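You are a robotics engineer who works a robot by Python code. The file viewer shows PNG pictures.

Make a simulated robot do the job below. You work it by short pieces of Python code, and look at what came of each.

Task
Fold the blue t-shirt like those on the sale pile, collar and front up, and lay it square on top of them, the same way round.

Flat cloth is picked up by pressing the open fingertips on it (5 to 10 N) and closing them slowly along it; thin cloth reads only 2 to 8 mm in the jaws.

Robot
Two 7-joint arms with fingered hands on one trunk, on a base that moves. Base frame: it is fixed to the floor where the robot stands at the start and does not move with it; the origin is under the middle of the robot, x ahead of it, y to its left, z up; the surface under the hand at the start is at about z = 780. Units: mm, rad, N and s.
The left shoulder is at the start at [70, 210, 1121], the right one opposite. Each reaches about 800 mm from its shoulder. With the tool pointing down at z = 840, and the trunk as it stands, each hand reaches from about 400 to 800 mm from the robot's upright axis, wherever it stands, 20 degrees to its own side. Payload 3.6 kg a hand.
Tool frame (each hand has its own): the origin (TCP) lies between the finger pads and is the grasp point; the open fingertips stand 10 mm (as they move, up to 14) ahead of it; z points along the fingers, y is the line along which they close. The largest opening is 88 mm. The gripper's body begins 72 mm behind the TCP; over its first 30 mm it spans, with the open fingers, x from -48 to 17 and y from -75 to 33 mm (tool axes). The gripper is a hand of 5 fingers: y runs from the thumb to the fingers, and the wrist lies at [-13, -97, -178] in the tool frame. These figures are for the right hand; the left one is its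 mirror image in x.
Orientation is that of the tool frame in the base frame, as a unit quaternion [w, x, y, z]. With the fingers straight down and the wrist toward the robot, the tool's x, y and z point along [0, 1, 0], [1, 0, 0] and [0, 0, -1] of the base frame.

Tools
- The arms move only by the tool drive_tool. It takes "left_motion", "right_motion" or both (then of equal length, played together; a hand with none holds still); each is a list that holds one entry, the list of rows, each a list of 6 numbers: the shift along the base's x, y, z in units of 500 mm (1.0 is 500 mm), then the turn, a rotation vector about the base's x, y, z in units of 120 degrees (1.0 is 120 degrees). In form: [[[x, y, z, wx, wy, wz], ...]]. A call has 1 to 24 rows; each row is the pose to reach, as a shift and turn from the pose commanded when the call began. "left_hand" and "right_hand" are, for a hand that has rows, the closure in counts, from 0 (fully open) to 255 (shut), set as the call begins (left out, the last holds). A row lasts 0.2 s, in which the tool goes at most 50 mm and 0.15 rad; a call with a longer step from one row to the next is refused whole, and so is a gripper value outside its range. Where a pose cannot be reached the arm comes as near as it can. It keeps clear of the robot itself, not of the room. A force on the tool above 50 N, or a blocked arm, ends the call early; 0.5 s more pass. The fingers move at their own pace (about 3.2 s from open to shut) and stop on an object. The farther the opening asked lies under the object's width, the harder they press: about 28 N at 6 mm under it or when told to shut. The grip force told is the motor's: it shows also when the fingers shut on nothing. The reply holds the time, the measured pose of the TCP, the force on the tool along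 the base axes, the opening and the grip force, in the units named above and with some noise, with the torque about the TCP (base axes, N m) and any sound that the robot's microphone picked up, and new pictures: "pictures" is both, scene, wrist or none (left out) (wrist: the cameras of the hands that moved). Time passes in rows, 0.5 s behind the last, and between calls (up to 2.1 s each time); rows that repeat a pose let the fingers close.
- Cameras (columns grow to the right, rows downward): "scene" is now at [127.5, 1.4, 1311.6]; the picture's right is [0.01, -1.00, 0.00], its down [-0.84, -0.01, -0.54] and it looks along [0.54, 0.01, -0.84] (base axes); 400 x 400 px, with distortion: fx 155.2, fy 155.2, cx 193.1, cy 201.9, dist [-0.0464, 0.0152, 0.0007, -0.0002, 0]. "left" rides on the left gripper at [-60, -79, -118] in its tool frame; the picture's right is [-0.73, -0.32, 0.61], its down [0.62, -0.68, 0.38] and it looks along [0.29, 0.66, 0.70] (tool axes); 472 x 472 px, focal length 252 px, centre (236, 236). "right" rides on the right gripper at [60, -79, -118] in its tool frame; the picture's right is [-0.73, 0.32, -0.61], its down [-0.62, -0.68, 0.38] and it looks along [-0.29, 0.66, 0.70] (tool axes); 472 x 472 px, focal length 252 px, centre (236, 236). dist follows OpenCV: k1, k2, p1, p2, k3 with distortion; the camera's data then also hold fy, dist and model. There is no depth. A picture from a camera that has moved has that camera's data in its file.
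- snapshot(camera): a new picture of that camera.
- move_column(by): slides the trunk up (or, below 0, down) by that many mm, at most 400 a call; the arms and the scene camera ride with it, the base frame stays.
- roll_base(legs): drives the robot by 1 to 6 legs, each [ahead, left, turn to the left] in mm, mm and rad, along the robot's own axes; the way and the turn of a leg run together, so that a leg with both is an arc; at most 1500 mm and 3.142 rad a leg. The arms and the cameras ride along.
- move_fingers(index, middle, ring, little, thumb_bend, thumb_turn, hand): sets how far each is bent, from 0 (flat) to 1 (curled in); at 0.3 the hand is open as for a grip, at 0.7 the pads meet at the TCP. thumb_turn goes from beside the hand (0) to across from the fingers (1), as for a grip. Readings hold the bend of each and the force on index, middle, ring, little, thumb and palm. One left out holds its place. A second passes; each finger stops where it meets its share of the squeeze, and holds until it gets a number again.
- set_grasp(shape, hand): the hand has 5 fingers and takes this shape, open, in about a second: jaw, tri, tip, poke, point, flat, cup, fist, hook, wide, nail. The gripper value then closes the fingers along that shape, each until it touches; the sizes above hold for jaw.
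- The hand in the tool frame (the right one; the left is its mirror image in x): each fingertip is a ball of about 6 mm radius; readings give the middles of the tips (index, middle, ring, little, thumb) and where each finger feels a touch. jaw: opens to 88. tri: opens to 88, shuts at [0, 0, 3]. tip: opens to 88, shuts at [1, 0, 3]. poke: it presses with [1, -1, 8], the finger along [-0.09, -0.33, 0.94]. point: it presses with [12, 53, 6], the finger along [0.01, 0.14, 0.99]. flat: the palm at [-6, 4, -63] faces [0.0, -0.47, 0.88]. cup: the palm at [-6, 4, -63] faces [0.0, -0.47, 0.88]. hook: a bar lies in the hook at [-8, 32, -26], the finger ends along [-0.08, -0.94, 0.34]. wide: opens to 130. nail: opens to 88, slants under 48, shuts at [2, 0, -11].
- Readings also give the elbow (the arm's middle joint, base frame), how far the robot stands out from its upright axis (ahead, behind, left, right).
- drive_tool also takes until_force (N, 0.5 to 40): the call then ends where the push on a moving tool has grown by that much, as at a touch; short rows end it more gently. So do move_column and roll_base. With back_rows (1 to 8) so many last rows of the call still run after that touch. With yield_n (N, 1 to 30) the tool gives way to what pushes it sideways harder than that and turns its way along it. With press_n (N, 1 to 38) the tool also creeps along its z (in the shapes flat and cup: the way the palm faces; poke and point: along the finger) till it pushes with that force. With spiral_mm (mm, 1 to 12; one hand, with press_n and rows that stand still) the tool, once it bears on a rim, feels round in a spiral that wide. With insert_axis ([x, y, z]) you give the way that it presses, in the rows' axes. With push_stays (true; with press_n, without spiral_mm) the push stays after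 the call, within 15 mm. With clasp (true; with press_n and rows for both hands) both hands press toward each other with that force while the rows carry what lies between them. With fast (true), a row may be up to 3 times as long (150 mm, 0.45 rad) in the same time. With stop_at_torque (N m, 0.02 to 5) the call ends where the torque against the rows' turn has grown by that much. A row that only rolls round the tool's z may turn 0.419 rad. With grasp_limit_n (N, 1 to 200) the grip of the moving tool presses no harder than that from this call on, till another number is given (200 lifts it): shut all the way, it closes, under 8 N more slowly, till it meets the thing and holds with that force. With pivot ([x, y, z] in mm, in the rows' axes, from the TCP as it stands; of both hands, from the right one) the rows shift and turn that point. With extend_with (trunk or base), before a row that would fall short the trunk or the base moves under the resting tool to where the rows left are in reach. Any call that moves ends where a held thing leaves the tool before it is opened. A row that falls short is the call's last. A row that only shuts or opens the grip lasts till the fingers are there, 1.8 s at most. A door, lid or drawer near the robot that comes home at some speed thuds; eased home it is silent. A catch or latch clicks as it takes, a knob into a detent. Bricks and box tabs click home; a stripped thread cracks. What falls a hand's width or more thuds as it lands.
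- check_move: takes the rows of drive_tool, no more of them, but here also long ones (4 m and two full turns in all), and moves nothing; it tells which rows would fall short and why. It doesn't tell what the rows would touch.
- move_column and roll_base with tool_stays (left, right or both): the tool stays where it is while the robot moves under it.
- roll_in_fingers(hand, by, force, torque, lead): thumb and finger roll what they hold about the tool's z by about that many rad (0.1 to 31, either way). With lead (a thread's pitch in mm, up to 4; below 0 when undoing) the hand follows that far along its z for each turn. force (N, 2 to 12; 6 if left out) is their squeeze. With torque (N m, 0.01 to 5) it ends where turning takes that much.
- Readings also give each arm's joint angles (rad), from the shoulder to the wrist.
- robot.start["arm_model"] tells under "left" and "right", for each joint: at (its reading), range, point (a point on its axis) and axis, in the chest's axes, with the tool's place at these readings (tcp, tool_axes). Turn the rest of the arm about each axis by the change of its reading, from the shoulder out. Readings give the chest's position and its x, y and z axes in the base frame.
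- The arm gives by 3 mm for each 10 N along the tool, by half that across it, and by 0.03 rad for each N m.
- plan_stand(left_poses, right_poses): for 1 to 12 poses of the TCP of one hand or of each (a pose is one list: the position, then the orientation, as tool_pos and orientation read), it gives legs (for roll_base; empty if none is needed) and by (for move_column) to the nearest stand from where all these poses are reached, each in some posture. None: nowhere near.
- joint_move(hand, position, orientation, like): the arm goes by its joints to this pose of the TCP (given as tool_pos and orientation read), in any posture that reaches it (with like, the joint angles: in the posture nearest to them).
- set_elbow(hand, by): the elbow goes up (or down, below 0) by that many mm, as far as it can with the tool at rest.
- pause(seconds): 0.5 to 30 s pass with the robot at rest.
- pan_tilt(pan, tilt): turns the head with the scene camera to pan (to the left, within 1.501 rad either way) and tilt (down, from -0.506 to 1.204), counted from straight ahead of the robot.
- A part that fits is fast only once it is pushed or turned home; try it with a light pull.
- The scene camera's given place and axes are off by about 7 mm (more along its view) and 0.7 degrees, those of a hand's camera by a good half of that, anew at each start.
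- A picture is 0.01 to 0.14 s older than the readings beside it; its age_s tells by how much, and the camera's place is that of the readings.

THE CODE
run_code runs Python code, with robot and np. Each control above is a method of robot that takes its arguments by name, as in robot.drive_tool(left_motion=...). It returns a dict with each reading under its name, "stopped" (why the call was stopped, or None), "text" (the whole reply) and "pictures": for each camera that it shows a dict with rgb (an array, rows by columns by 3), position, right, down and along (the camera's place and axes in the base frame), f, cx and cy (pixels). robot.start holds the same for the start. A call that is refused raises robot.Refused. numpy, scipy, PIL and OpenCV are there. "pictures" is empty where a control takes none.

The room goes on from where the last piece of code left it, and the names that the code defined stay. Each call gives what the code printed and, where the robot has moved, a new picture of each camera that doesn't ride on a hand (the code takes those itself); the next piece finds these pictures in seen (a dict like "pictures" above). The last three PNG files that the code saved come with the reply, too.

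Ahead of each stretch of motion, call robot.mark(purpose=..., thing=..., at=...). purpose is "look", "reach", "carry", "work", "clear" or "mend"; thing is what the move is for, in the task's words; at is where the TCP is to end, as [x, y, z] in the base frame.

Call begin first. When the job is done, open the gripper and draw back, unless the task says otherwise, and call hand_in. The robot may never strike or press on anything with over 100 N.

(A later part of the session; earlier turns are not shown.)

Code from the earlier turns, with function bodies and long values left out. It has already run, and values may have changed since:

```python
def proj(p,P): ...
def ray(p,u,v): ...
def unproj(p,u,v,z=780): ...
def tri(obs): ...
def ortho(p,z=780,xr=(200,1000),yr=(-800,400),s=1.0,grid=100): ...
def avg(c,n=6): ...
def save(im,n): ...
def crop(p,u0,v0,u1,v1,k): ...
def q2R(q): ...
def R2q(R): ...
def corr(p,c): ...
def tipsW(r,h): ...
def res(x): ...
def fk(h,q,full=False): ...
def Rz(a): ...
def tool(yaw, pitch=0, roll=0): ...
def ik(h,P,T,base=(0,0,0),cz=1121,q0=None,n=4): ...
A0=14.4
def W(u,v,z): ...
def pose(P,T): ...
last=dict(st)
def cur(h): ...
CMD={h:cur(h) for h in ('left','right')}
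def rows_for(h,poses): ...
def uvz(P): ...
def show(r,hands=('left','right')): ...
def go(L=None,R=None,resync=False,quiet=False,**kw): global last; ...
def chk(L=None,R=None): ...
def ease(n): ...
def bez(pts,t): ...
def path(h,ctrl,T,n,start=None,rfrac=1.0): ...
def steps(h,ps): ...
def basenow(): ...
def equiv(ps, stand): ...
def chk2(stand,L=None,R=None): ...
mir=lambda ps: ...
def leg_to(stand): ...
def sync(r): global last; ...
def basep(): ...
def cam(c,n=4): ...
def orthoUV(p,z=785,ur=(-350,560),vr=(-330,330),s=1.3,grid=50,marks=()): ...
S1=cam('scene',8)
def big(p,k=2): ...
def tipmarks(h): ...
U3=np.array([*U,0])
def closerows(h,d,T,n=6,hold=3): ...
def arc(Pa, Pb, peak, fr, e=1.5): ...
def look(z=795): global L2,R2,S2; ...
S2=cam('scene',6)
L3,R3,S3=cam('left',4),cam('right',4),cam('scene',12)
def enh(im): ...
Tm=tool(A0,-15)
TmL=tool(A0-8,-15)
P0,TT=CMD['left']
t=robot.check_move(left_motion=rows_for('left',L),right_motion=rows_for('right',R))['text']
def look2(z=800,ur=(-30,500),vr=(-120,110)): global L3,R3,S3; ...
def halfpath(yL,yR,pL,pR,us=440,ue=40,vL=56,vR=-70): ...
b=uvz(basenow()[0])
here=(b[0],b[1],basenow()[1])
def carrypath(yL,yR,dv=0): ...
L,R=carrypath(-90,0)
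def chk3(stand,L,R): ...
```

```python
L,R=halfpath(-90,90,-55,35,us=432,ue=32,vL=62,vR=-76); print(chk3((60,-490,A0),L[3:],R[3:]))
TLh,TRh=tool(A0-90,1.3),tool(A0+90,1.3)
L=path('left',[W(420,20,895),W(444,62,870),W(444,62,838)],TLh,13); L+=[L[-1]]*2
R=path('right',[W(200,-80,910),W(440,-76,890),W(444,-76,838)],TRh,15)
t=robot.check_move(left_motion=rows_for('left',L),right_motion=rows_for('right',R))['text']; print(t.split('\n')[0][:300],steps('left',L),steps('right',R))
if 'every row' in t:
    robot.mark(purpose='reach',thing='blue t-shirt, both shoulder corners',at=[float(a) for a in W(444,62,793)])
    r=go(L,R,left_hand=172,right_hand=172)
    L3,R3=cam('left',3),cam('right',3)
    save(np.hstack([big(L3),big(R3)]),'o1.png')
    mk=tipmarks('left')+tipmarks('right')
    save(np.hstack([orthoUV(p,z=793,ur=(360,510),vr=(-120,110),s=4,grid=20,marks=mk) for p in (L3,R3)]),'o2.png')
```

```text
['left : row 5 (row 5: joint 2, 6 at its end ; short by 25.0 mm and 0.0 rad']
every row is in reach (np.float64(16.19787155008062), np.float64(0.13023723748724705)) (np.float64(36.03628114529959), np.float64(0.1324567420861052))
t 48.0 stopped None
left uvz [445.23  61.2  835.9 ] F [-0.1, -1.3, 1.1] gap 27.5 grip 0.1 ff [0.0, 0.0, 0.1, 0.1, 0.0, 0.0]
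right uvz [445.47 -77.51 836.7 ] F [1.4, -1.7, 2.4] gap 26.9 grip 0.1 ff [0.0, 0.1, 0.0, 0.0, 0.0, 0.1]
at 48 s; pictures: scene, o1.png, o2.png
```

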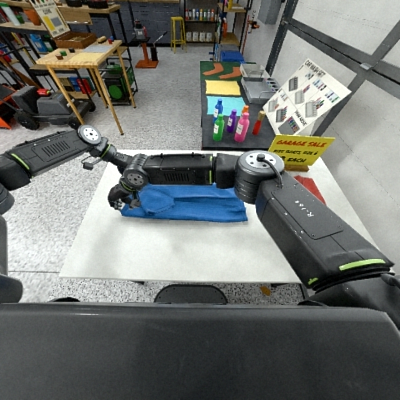

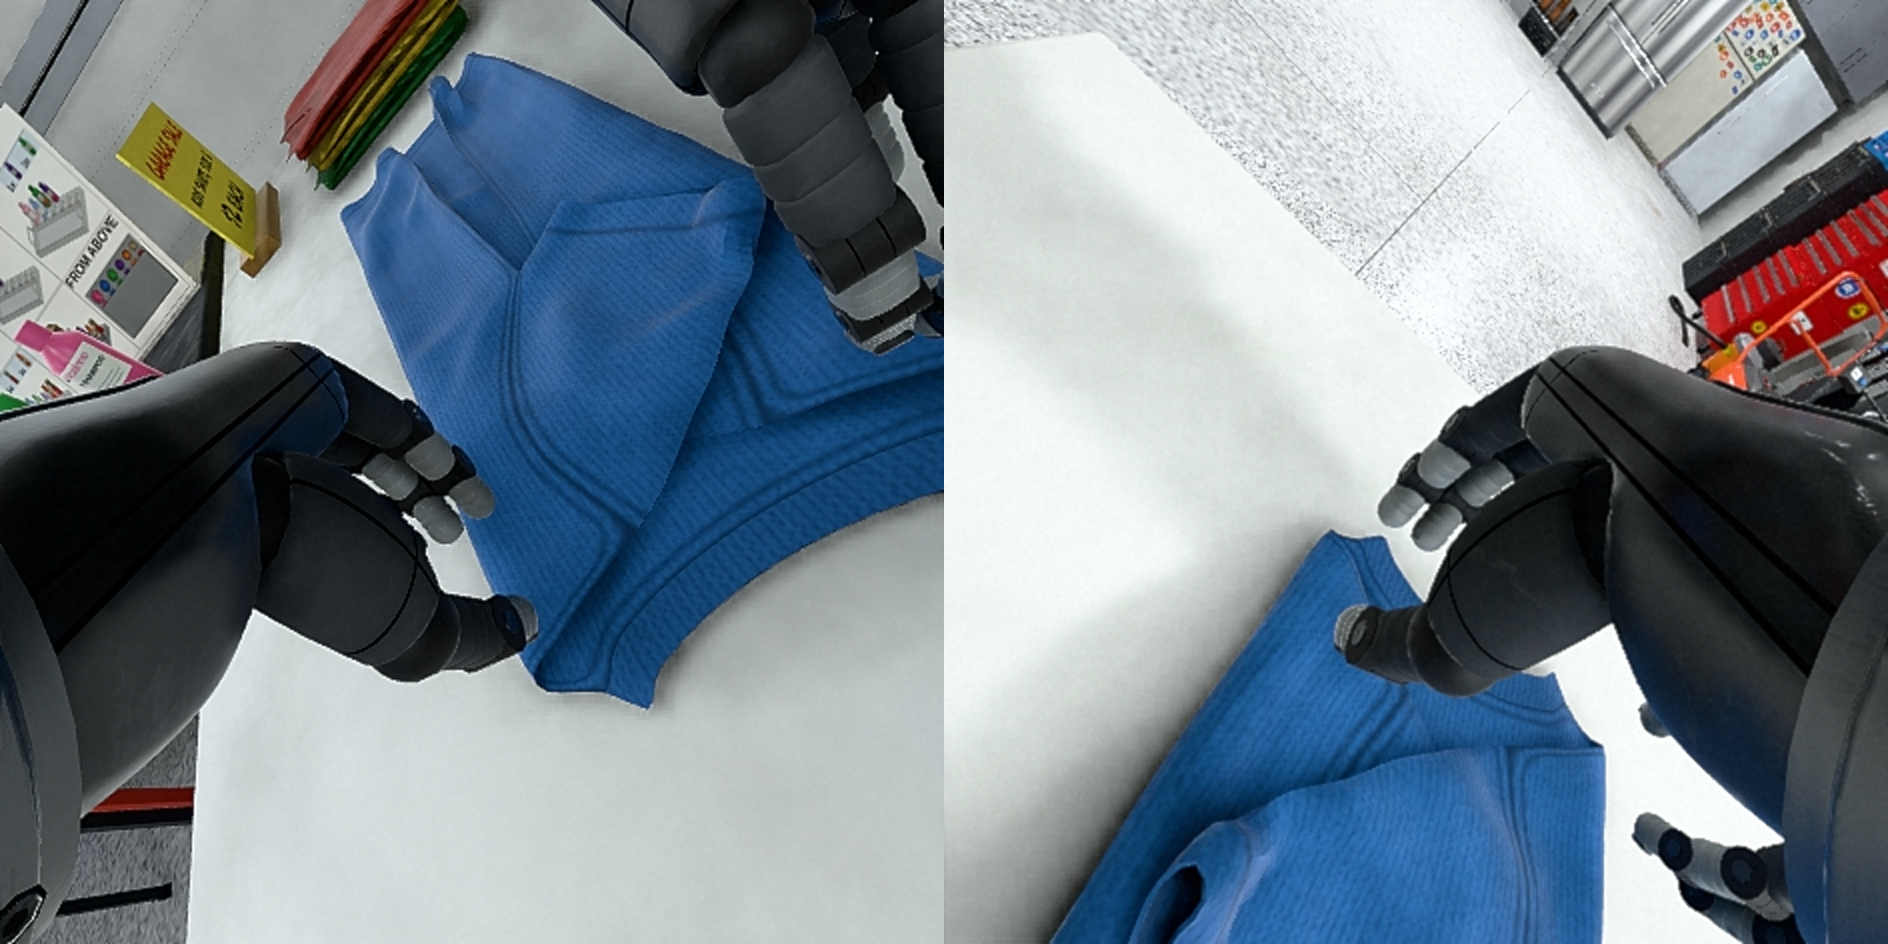

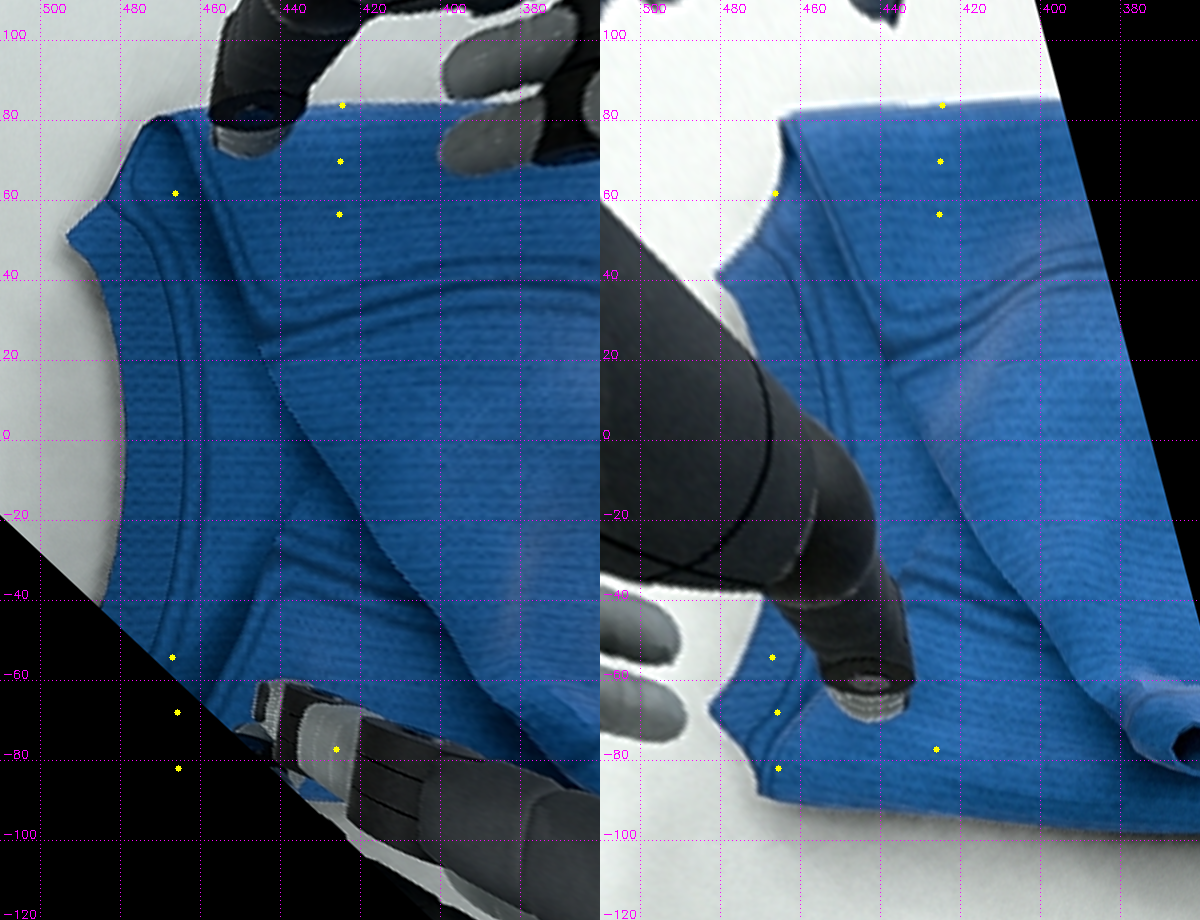

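```python
PL,PR=W(443.5,65,795),W(443.5,-73,795)
r=go(path('left',[PL],TLh,4),path('right',[PR],TRh,4))
r=go([(PL-[0,0,2],TLh)]*4,[(PR-[0,0,2],TRh)]*4,press_n=8)
print(r['left_mean force'],r['right_mean force'])
if min(r['left_ft_force'][2],r['right_ft_force'][2])>4.5:
    robot.mark(purpose='work',thing='blue t-shirt: fold the shoulders over onto the hem',at=[float(a) for a in W(36,65,822)])
    r=go(closerows('left',-U3*15,TLh,n=4,hold=3),closerows('right',-U3*14,TRh,n=4,hold=3),left_hand=255,right_hand=255,press_n=8)
L3,R3=cam('left',2),cam('right',2)
save(np.hstack([big(L3),big(R3)]),'o1.png')
```

```text
t 49.4 stopped None
left uvz [444.51  64.01 793.6 ] F [-0.9, -1.0, 2.2] gap 27.8 grip 0.0 ff [0.1, 0.0, 0.0, 0.0, 0.0, 0.0]
right uvz [444.68 -74.41 794.4 ] F [0.8, -1.3, 4.5] gap 26.9 grip 0.1 ff [0.1, 0.0, 0.0, 0.0, 0.0, 0.0]
t 50.9 stopped None
left uvz [443.95  64.17 792.5 ] F [-1.2, -1.1, 7.0] gap 27.8 grip 0.0 ff [0.1, 0.1, 0.0, 0.0, 0.0, 0.1]
right uvz [444.85 -74.68 793.5 ] F [1.9, -0.7, 7.0] gap 30.7 grip 6.3 ff [0.0, 0.0, 0.1, 0.0, 0.0, 0.1]
[-1.38, -1.24, 6.47] [1.93, -0.66, 7.12]
t 52.7 stopped stopped in row 7 (right hand): the held thing left the tool; the commanded pose is now the measured one
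left uvz [428.89  64.53 794.6 ] F [-0.6, -0.8, 2.9] gap 0.0 grip 3.3 ff [0.1, 0.0, 0.0, 0.0, 0.0, 0.1]
right uvz [430.61 -74.72 792.5 ] F [1.5, -2.7, 9.8] gap 0.0 grip 0.0 ff [0.0, 0.0, 0.1, 0.0, 0.0, 0.0]
at 55 s; pictures: scene, o1.png
```

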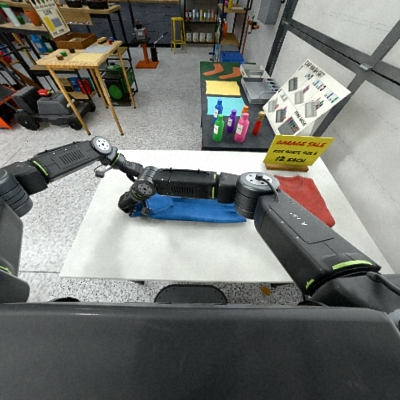

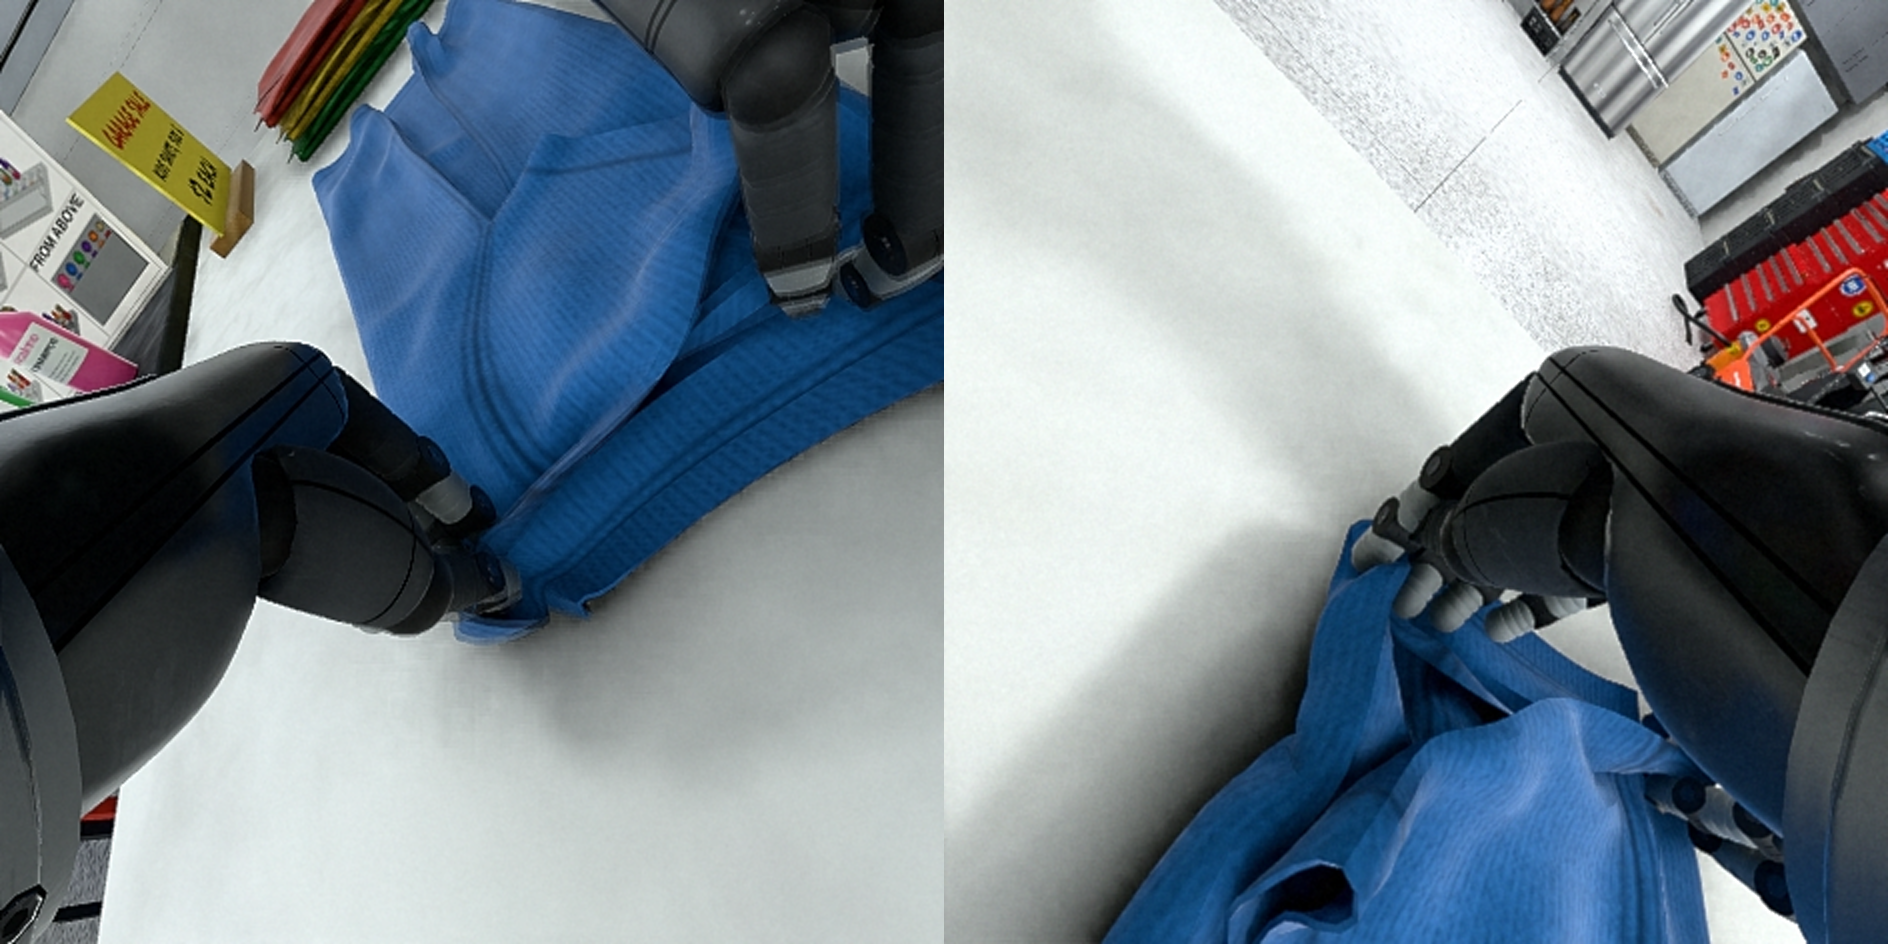

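```python
print(r['text'])
rr=robot.snapshot(camera='right'); print([k for k in rr.keys()])
print(rr['text'])
save(crop(R3,170,190,400,420,5),'o1.png'); save(crop(L3,330,40,472,200,6),'o2.png')
```

```text
t: 52.7
left_tool_pos: [617.8, 208.4, 794.6]
left_orientation: [0.014, 0.992, 0.125, 0.002]
left_ft_force: [-0.6, -0.8, 2.9]
left_mean force: [-0.81, -1.46, 9.36]
left_wrist_torque: [0.25, 0.02, 0.07]
left_finger_gap: 0.0
left_gripper_force: 3.3
left_shape: jaw
left_bend: [0.69, 0.71, 0.72, 0.72, 0.7, 1.0]
left_finger forces: [0.1, 0.0, 0.0, 0.0, 0.0, 0.1]
left_fingertips: [[-5.0, 4.1, 4.0], [8.7, 2.9, 2.6], [22.9, -1.0, 1.0], [35.6, 0.4, -10.4], [-0.6, -11.0, 3.9]]
left_joint angles: [1.332, 0.78, -1.67, 1.155, 2.231, -1.086, -1.471]
left_elbow: [325.0, 318.0, 1062.0]
right_tool_pos: [482.5, 175.4, 792.5]
right_orientation: [-0.003, -0.126, 0.992, 0.013]
right_ft_force: [1.5, -2.7, 9.8]
right_mean force: [1.63, -0.44, 4.72]
right_wrist_torque: [0.07, 0.12, -0.01]
right_finger_gap: 0.0
right_gripper_force: 0.0
right_shape: jaw
right_bend: [0.7, 0.71, 0.72, 0.72, 0.73, 1.0]
right_finger forces: [0.0, 0.0, 0.1, 0.0, 0.0, 0.0]
right_fingertips: [[5.4, 4.3, 3.6], [-10.2, 1.9, 4.5], [-22.8, -1.0, 0.3], [-35.8, 0.7, -10.1], [-1.2, 15.0, -3.8]]
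right_joint angles: [1.204, -0.089, -1.62, 1.281, 1.372, -0.796, -0.237]
right_elbow: [515.0, -210.0, 1012.1]
left joints allow a turn about the tool's z of: [0.524, -0.698]
right joints allow a turn about the tool's z of: [1.571, -0.698]
trunk travel left (down, up): [-657.0, 283.0]
robot x, y, heading: [137.3, -149.3, 0.255]
stands out: [610.0, 270.0, 470.0, 270.0]
chest position: [137.8, -148.9, 1121.6]
chest axes: [[0.9678, 0.2518, -0.0021], [-0.2518, 0.9678, -0.0006], [0.0018, 0.0011, 1.0]]
head pan, tilt: [0.012, 0.998]
stopped in row 7 (right hand): the held thing left the tool; the commanded pose is now the measured one
['stopped', 'text', 'taken', 'pictures']
taken
at 57 s; pictures: o1.png, o2.png
```

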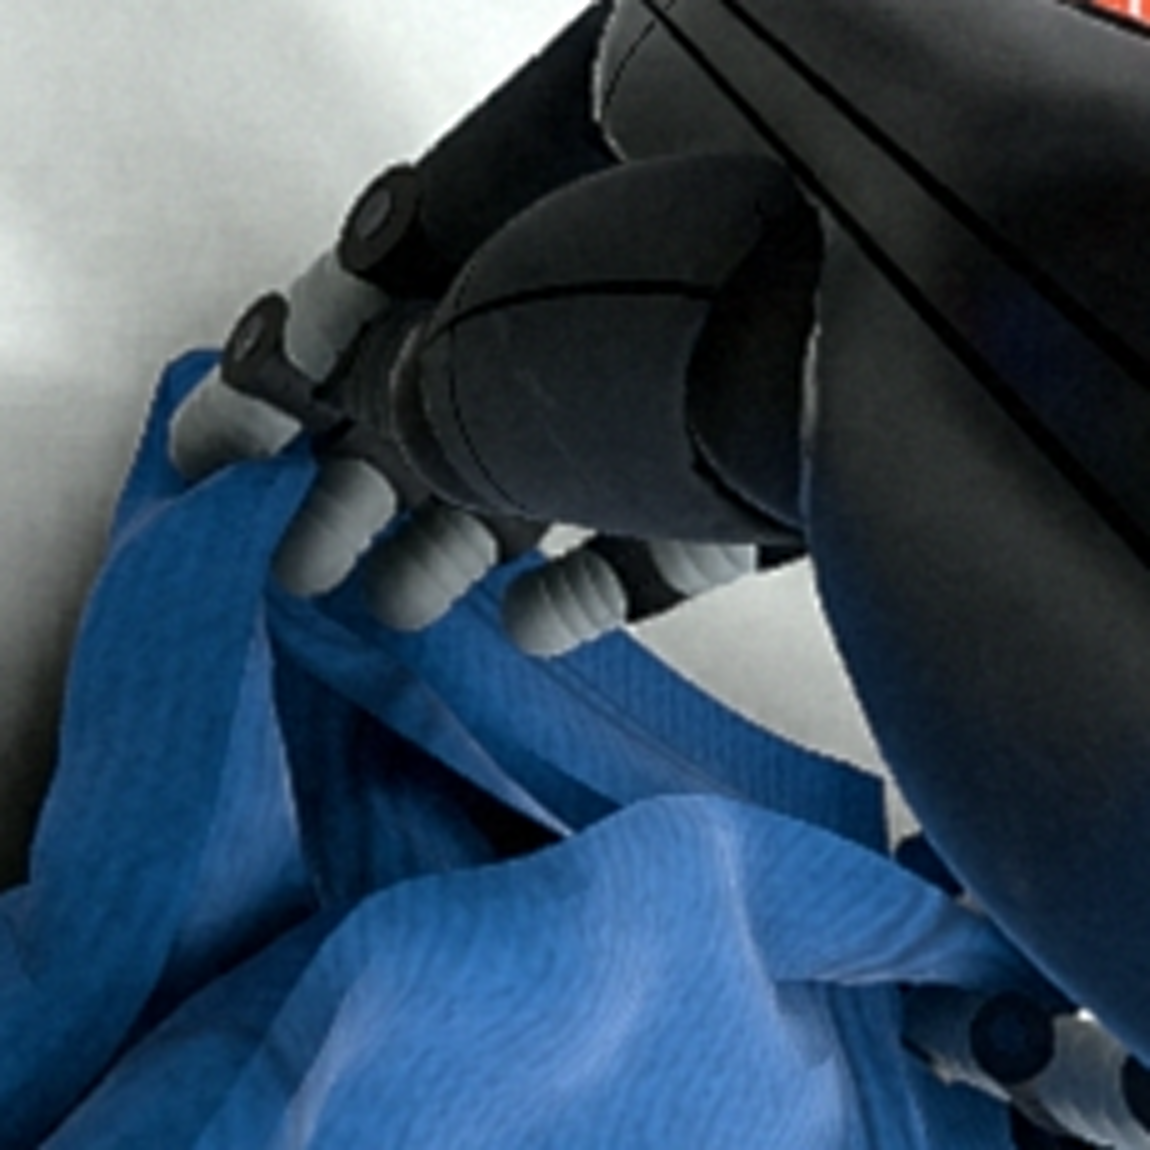

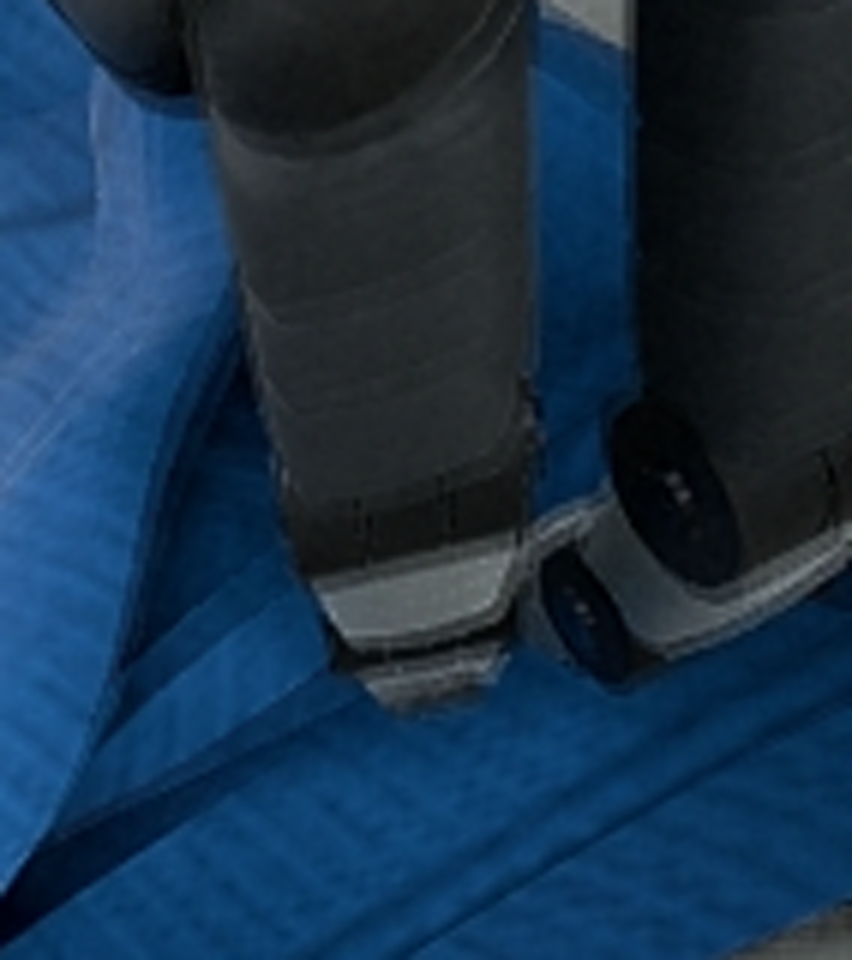

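```python
r=robot.pause(seconds=0.5); last={**last,**r}; show(r)
print(r['left_fingertips'],r['right_fingertips'],r['left_bend'],r['right_bend'],r['left_mean force'],r['right_mean force'])
A=[cam('left',1) for _ in range(2)]; B=[cam('right',1) for _ in range(2)]
save(np.hstack([big(A[0]),big(B[0])]),'o1.png'); save(np.hstack([big(A[1]),big(B[1])]),'o2.png')
```

```text
t 59.8 stopped None
left uvz [429.25  64.73 795.1 ] F [-0.8, -0.7, 4.6] gap 0.0 grip 28.0 ff [0.1, 0.0, 0.0, 0.0, 0.1, 0.1]
right uvz [431.39 -74.93 791.5 ] F [0.3, -0.1, 7.5] gap 0.0 grip 28.2 ff [0.1, 0.0, 0.0, 0.0, 0.0, 0.0]
[[-5.0, 4.1, 4.0], [8.6, 0.6, 2.7], [22.9, -1.0, 1.0], [35.6, 0.4, -10.4], [-0.5, -7.1, 2.6]] [[5.6, 0.1, 2.3], [-9.3, -4.6, 1.4], [-22.9, -1.1, -0.5], [-36.4, -0.4, -10.2], [-1.5, 18.3, -4.6]] [0.68, 0.72, 0.72, 0.72, 0.7, 1.0] [0.71, 0.74, 0.72, 0.72, 0.7, 1.0] [-0.68, -0.88, 4.81] [0.46, -0.11, 7.39]
at 63 s; pictures: scene, o1.png, o2.png
```

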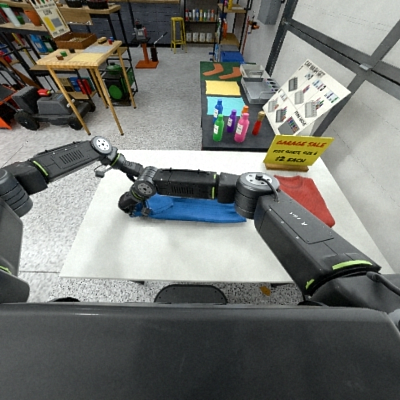

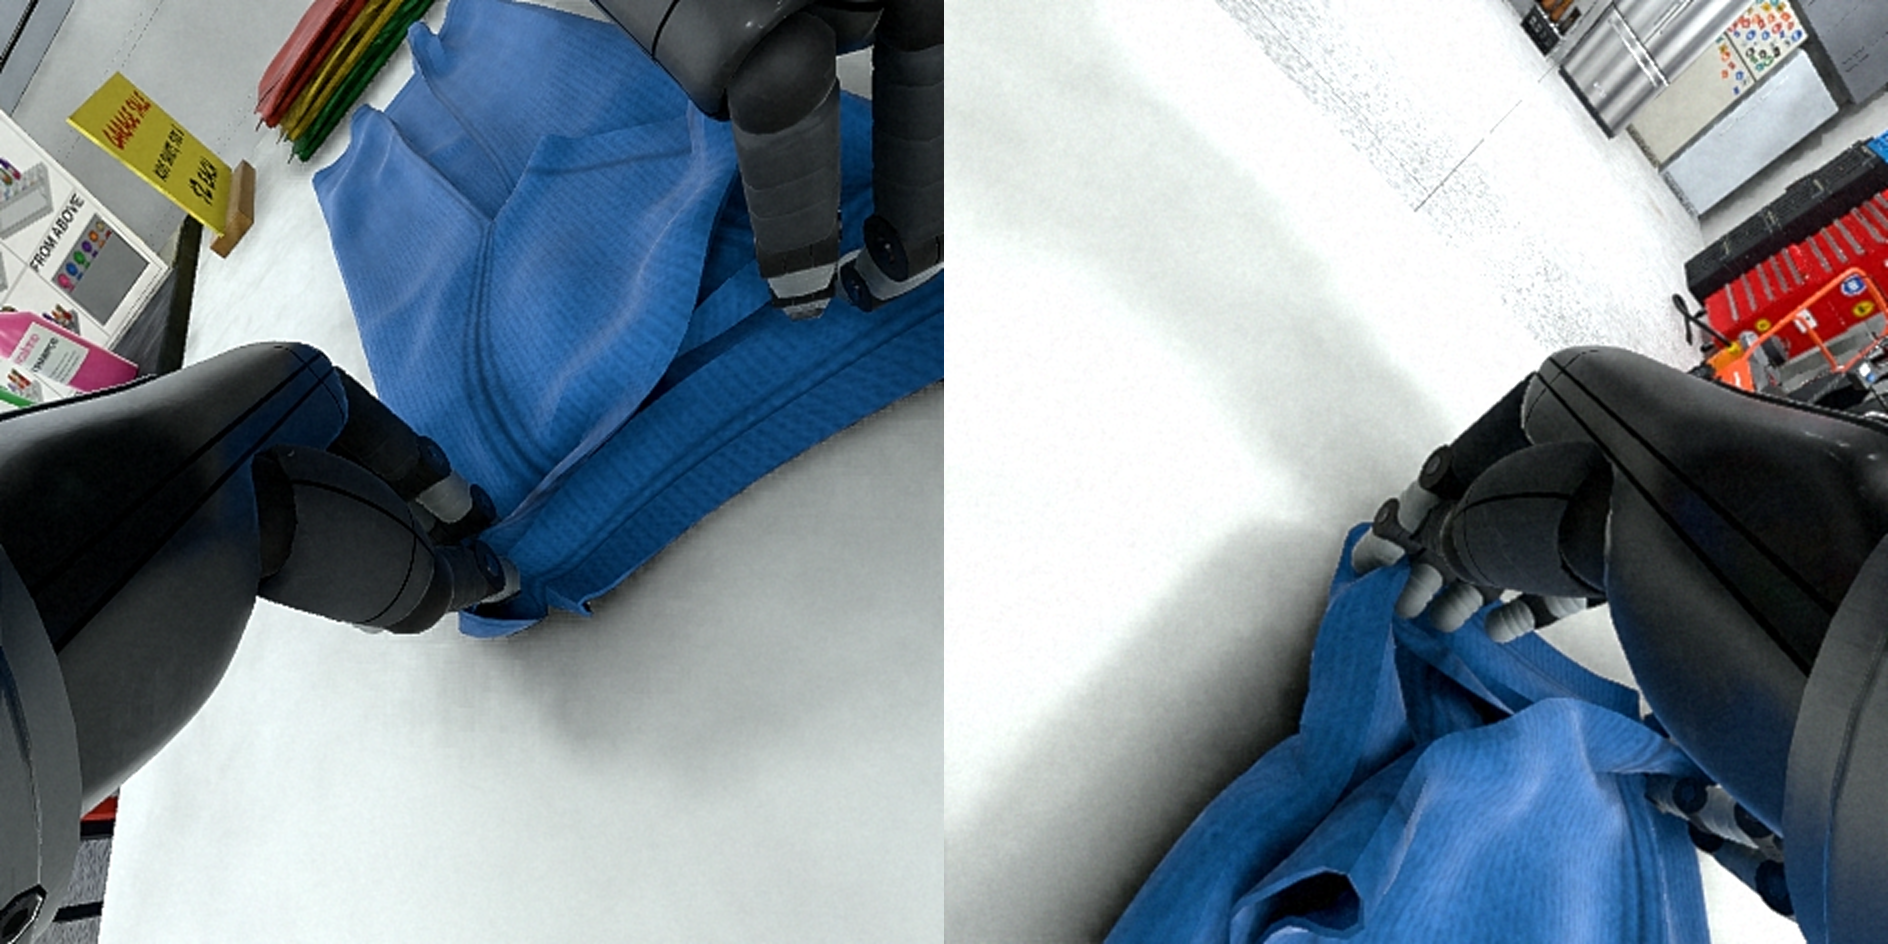

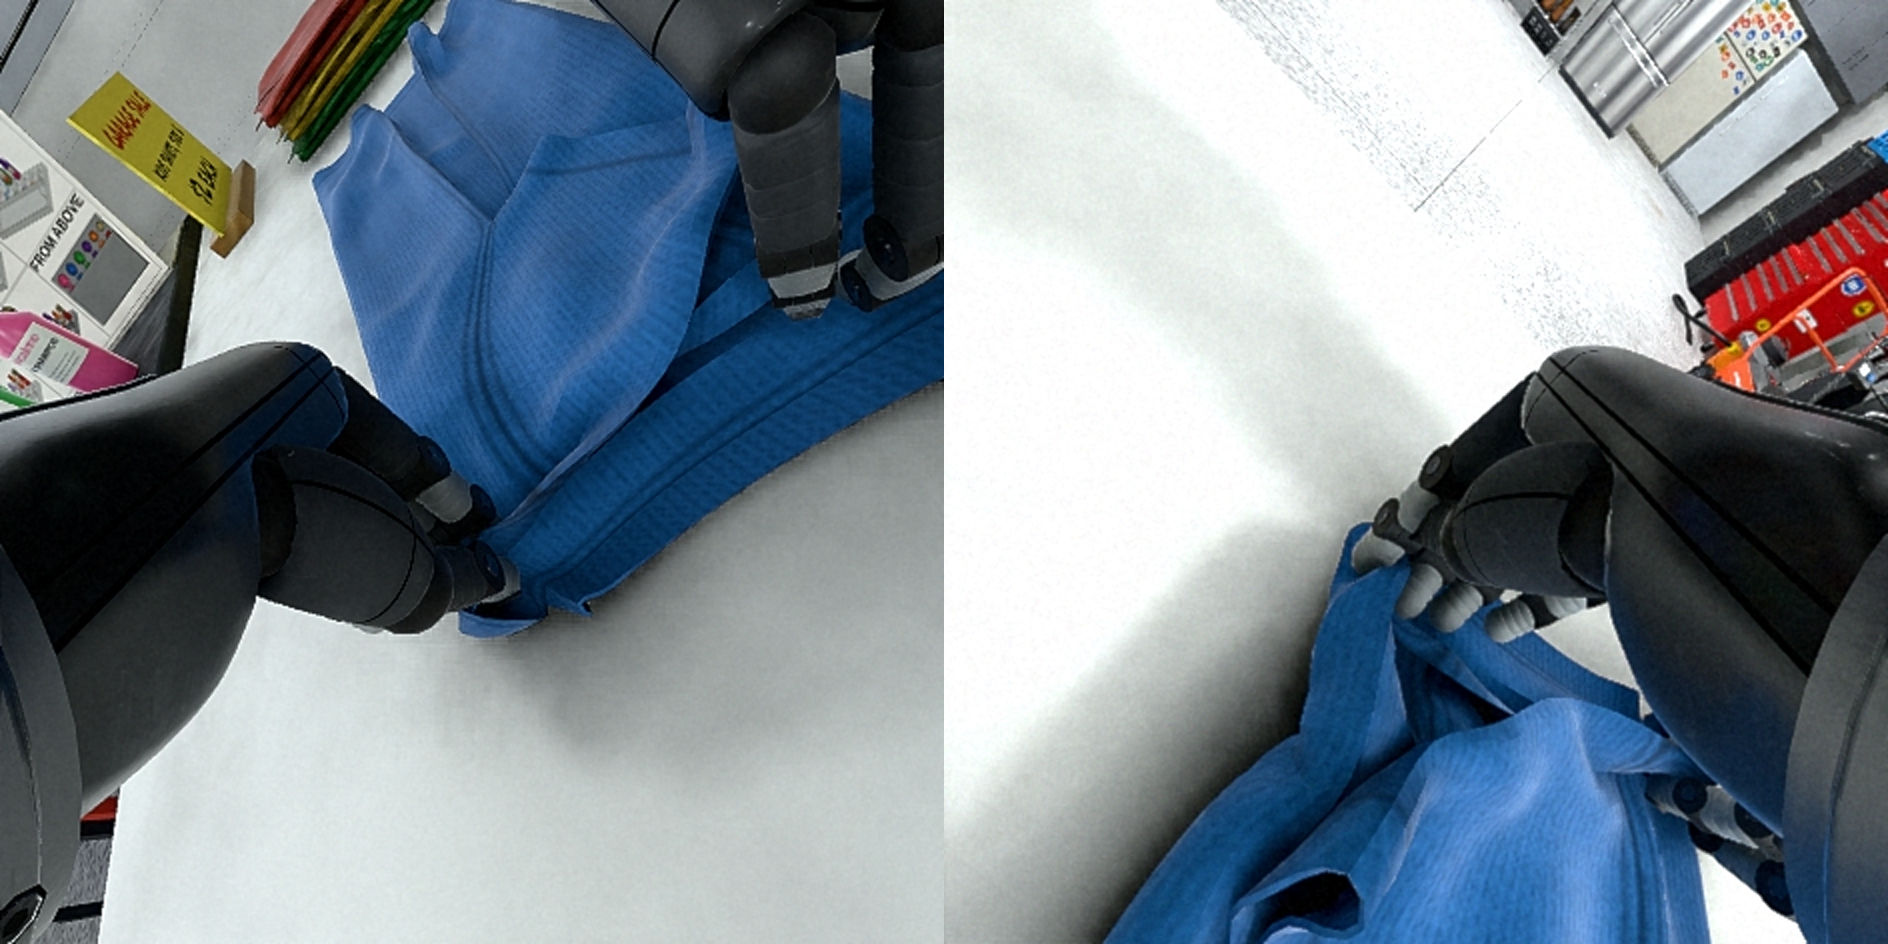

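```python
robot.mark(purpose='mend',thing='blue t-shirt: grip the near shoulder corner anew',at=[float(a) for a in W(444,-74,808)])
R=[(W(u,-74,z),TRh) for u,z in ((431,797),(432,801),(434,803),(437,804),(440,805),(443,806),(444,808),(444,810))]
r=go(R=R,right_hand=158)
print(r['right_fingertips'],r['right_bend'])
L3,R3=cam('left',1),cam('right',1)
save(np.hstack([big(L3),big(R3)]),'o1.png')
mk=tipmarks('left')+tipmarks('right')
save(np.hstack([orthoUV(p,z=793,ur=(330,510),vr=(-120,110),s=4,grid=20,marks=mk) for p in (L3,R3)]),'o2.png')
```

```text
t 65.8 stopped None
left uvz [429.3   64.95 795.1 ] F [-0.5, -1.1, 5.5] gap 0.0 grip 27.8 ff [0.0, 0.1, 0.0, 0.0, 0.1, 0.0]
right uvz [443.39 -73.4  809.7 ] F [0.8, -1.4, 1.4] gap 34.2 grip 0.0 ff [0.0, 0.1, 0.1, 0.1, 0.1, 0.0]
[[5.2, 23.3, 3.3], [-9.0, 21.8, 2.8], [-23.5, 23.5, -0.2], [-34.8, 25.6, -10.2], [-1.5, -23.0, 2.5]] [0.55, 0.55, 0.54, 0.55, 0.55, 1.0]
at 66 s; pictures: scene, o1.png, o2.png
```

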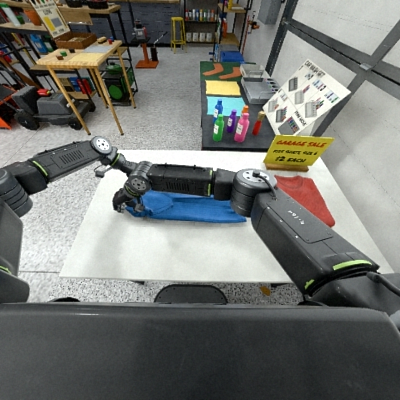

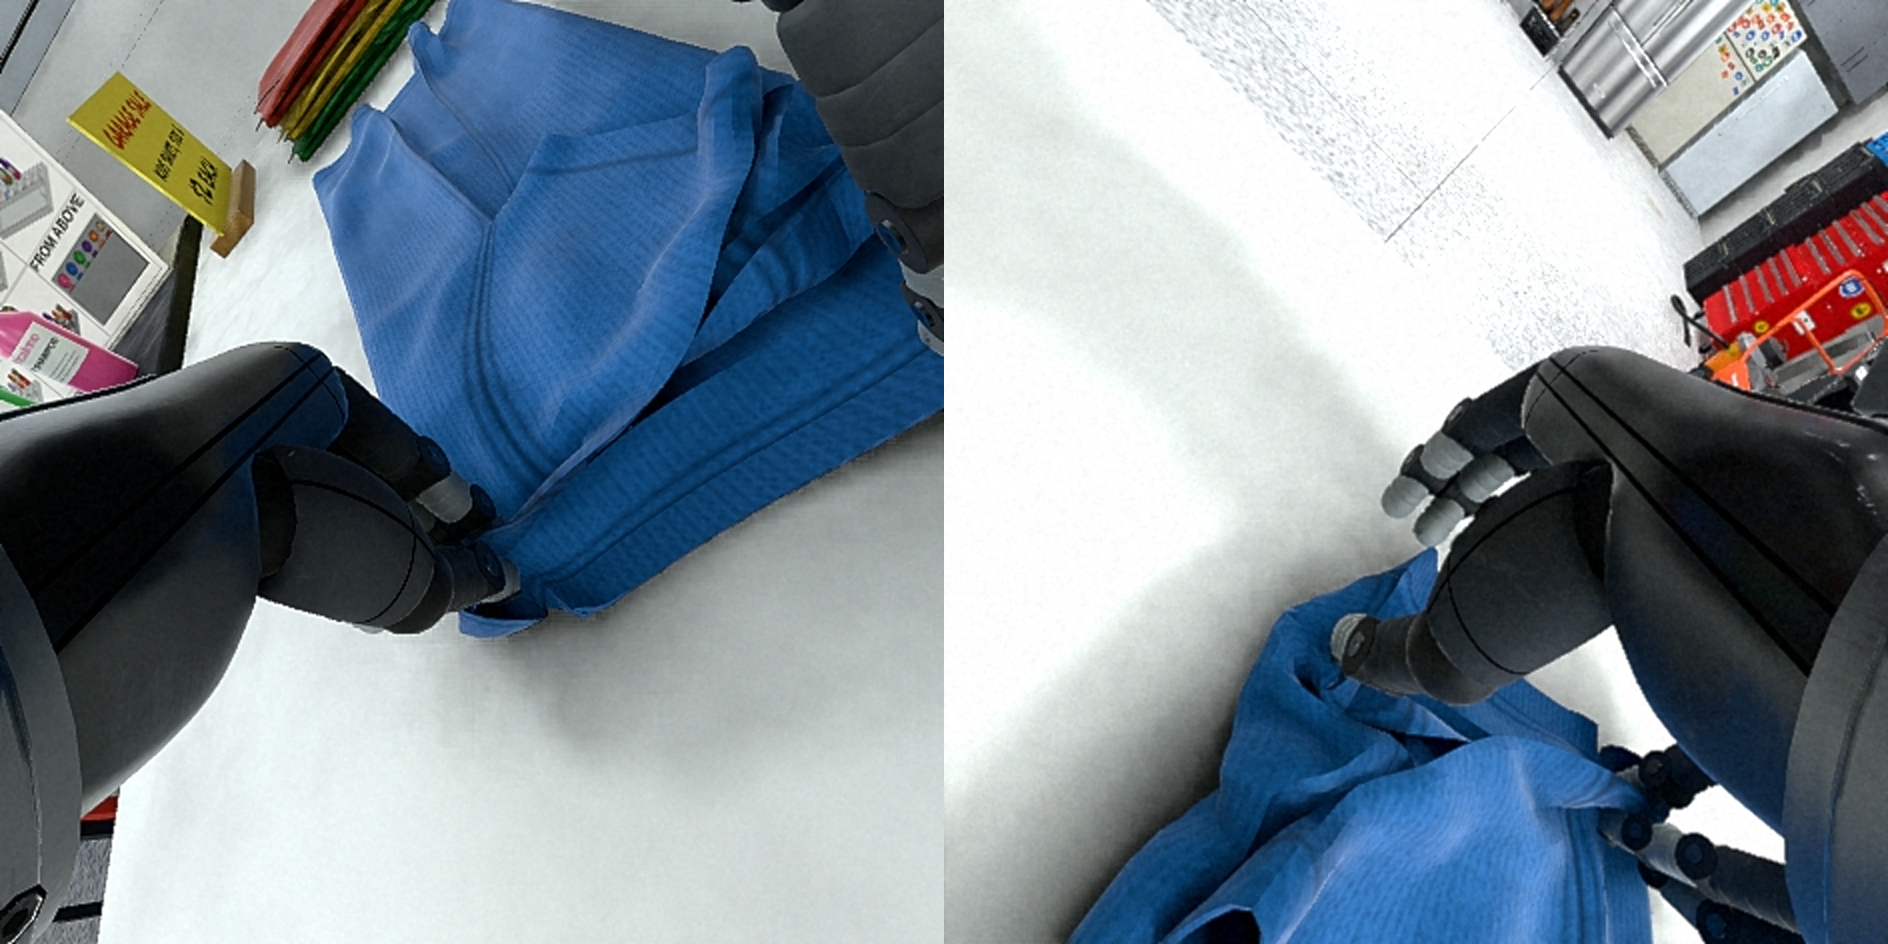

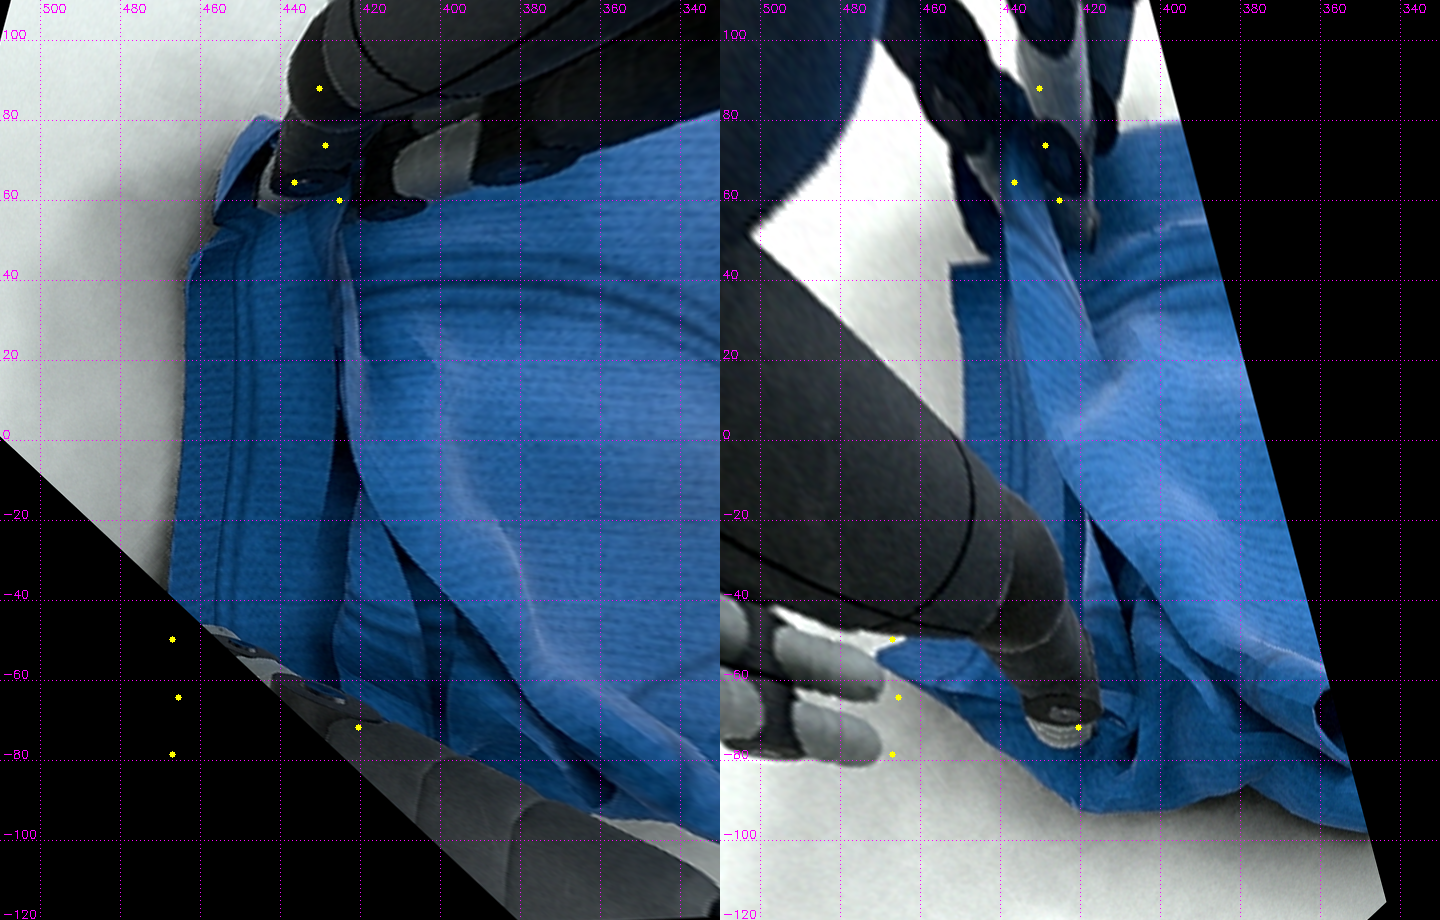

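```python
R3=cam('right',6); L3=cam('left',6); S3=cam('scene',12)
def gam(im,g=0.65): return (255*(im/255.)**g).astype(np.uint8)
save(gam(crop(R3,100,240,330,440,6)),'o1.png'); save(gam(crop(L3,330,0,472,220,5)),'o2.png'); save(gam(crop(S3,100,170,260,235,8)),'o3.png')
```

```text
at 66 s; pictures: o1.png, o2.png, o3.png
```

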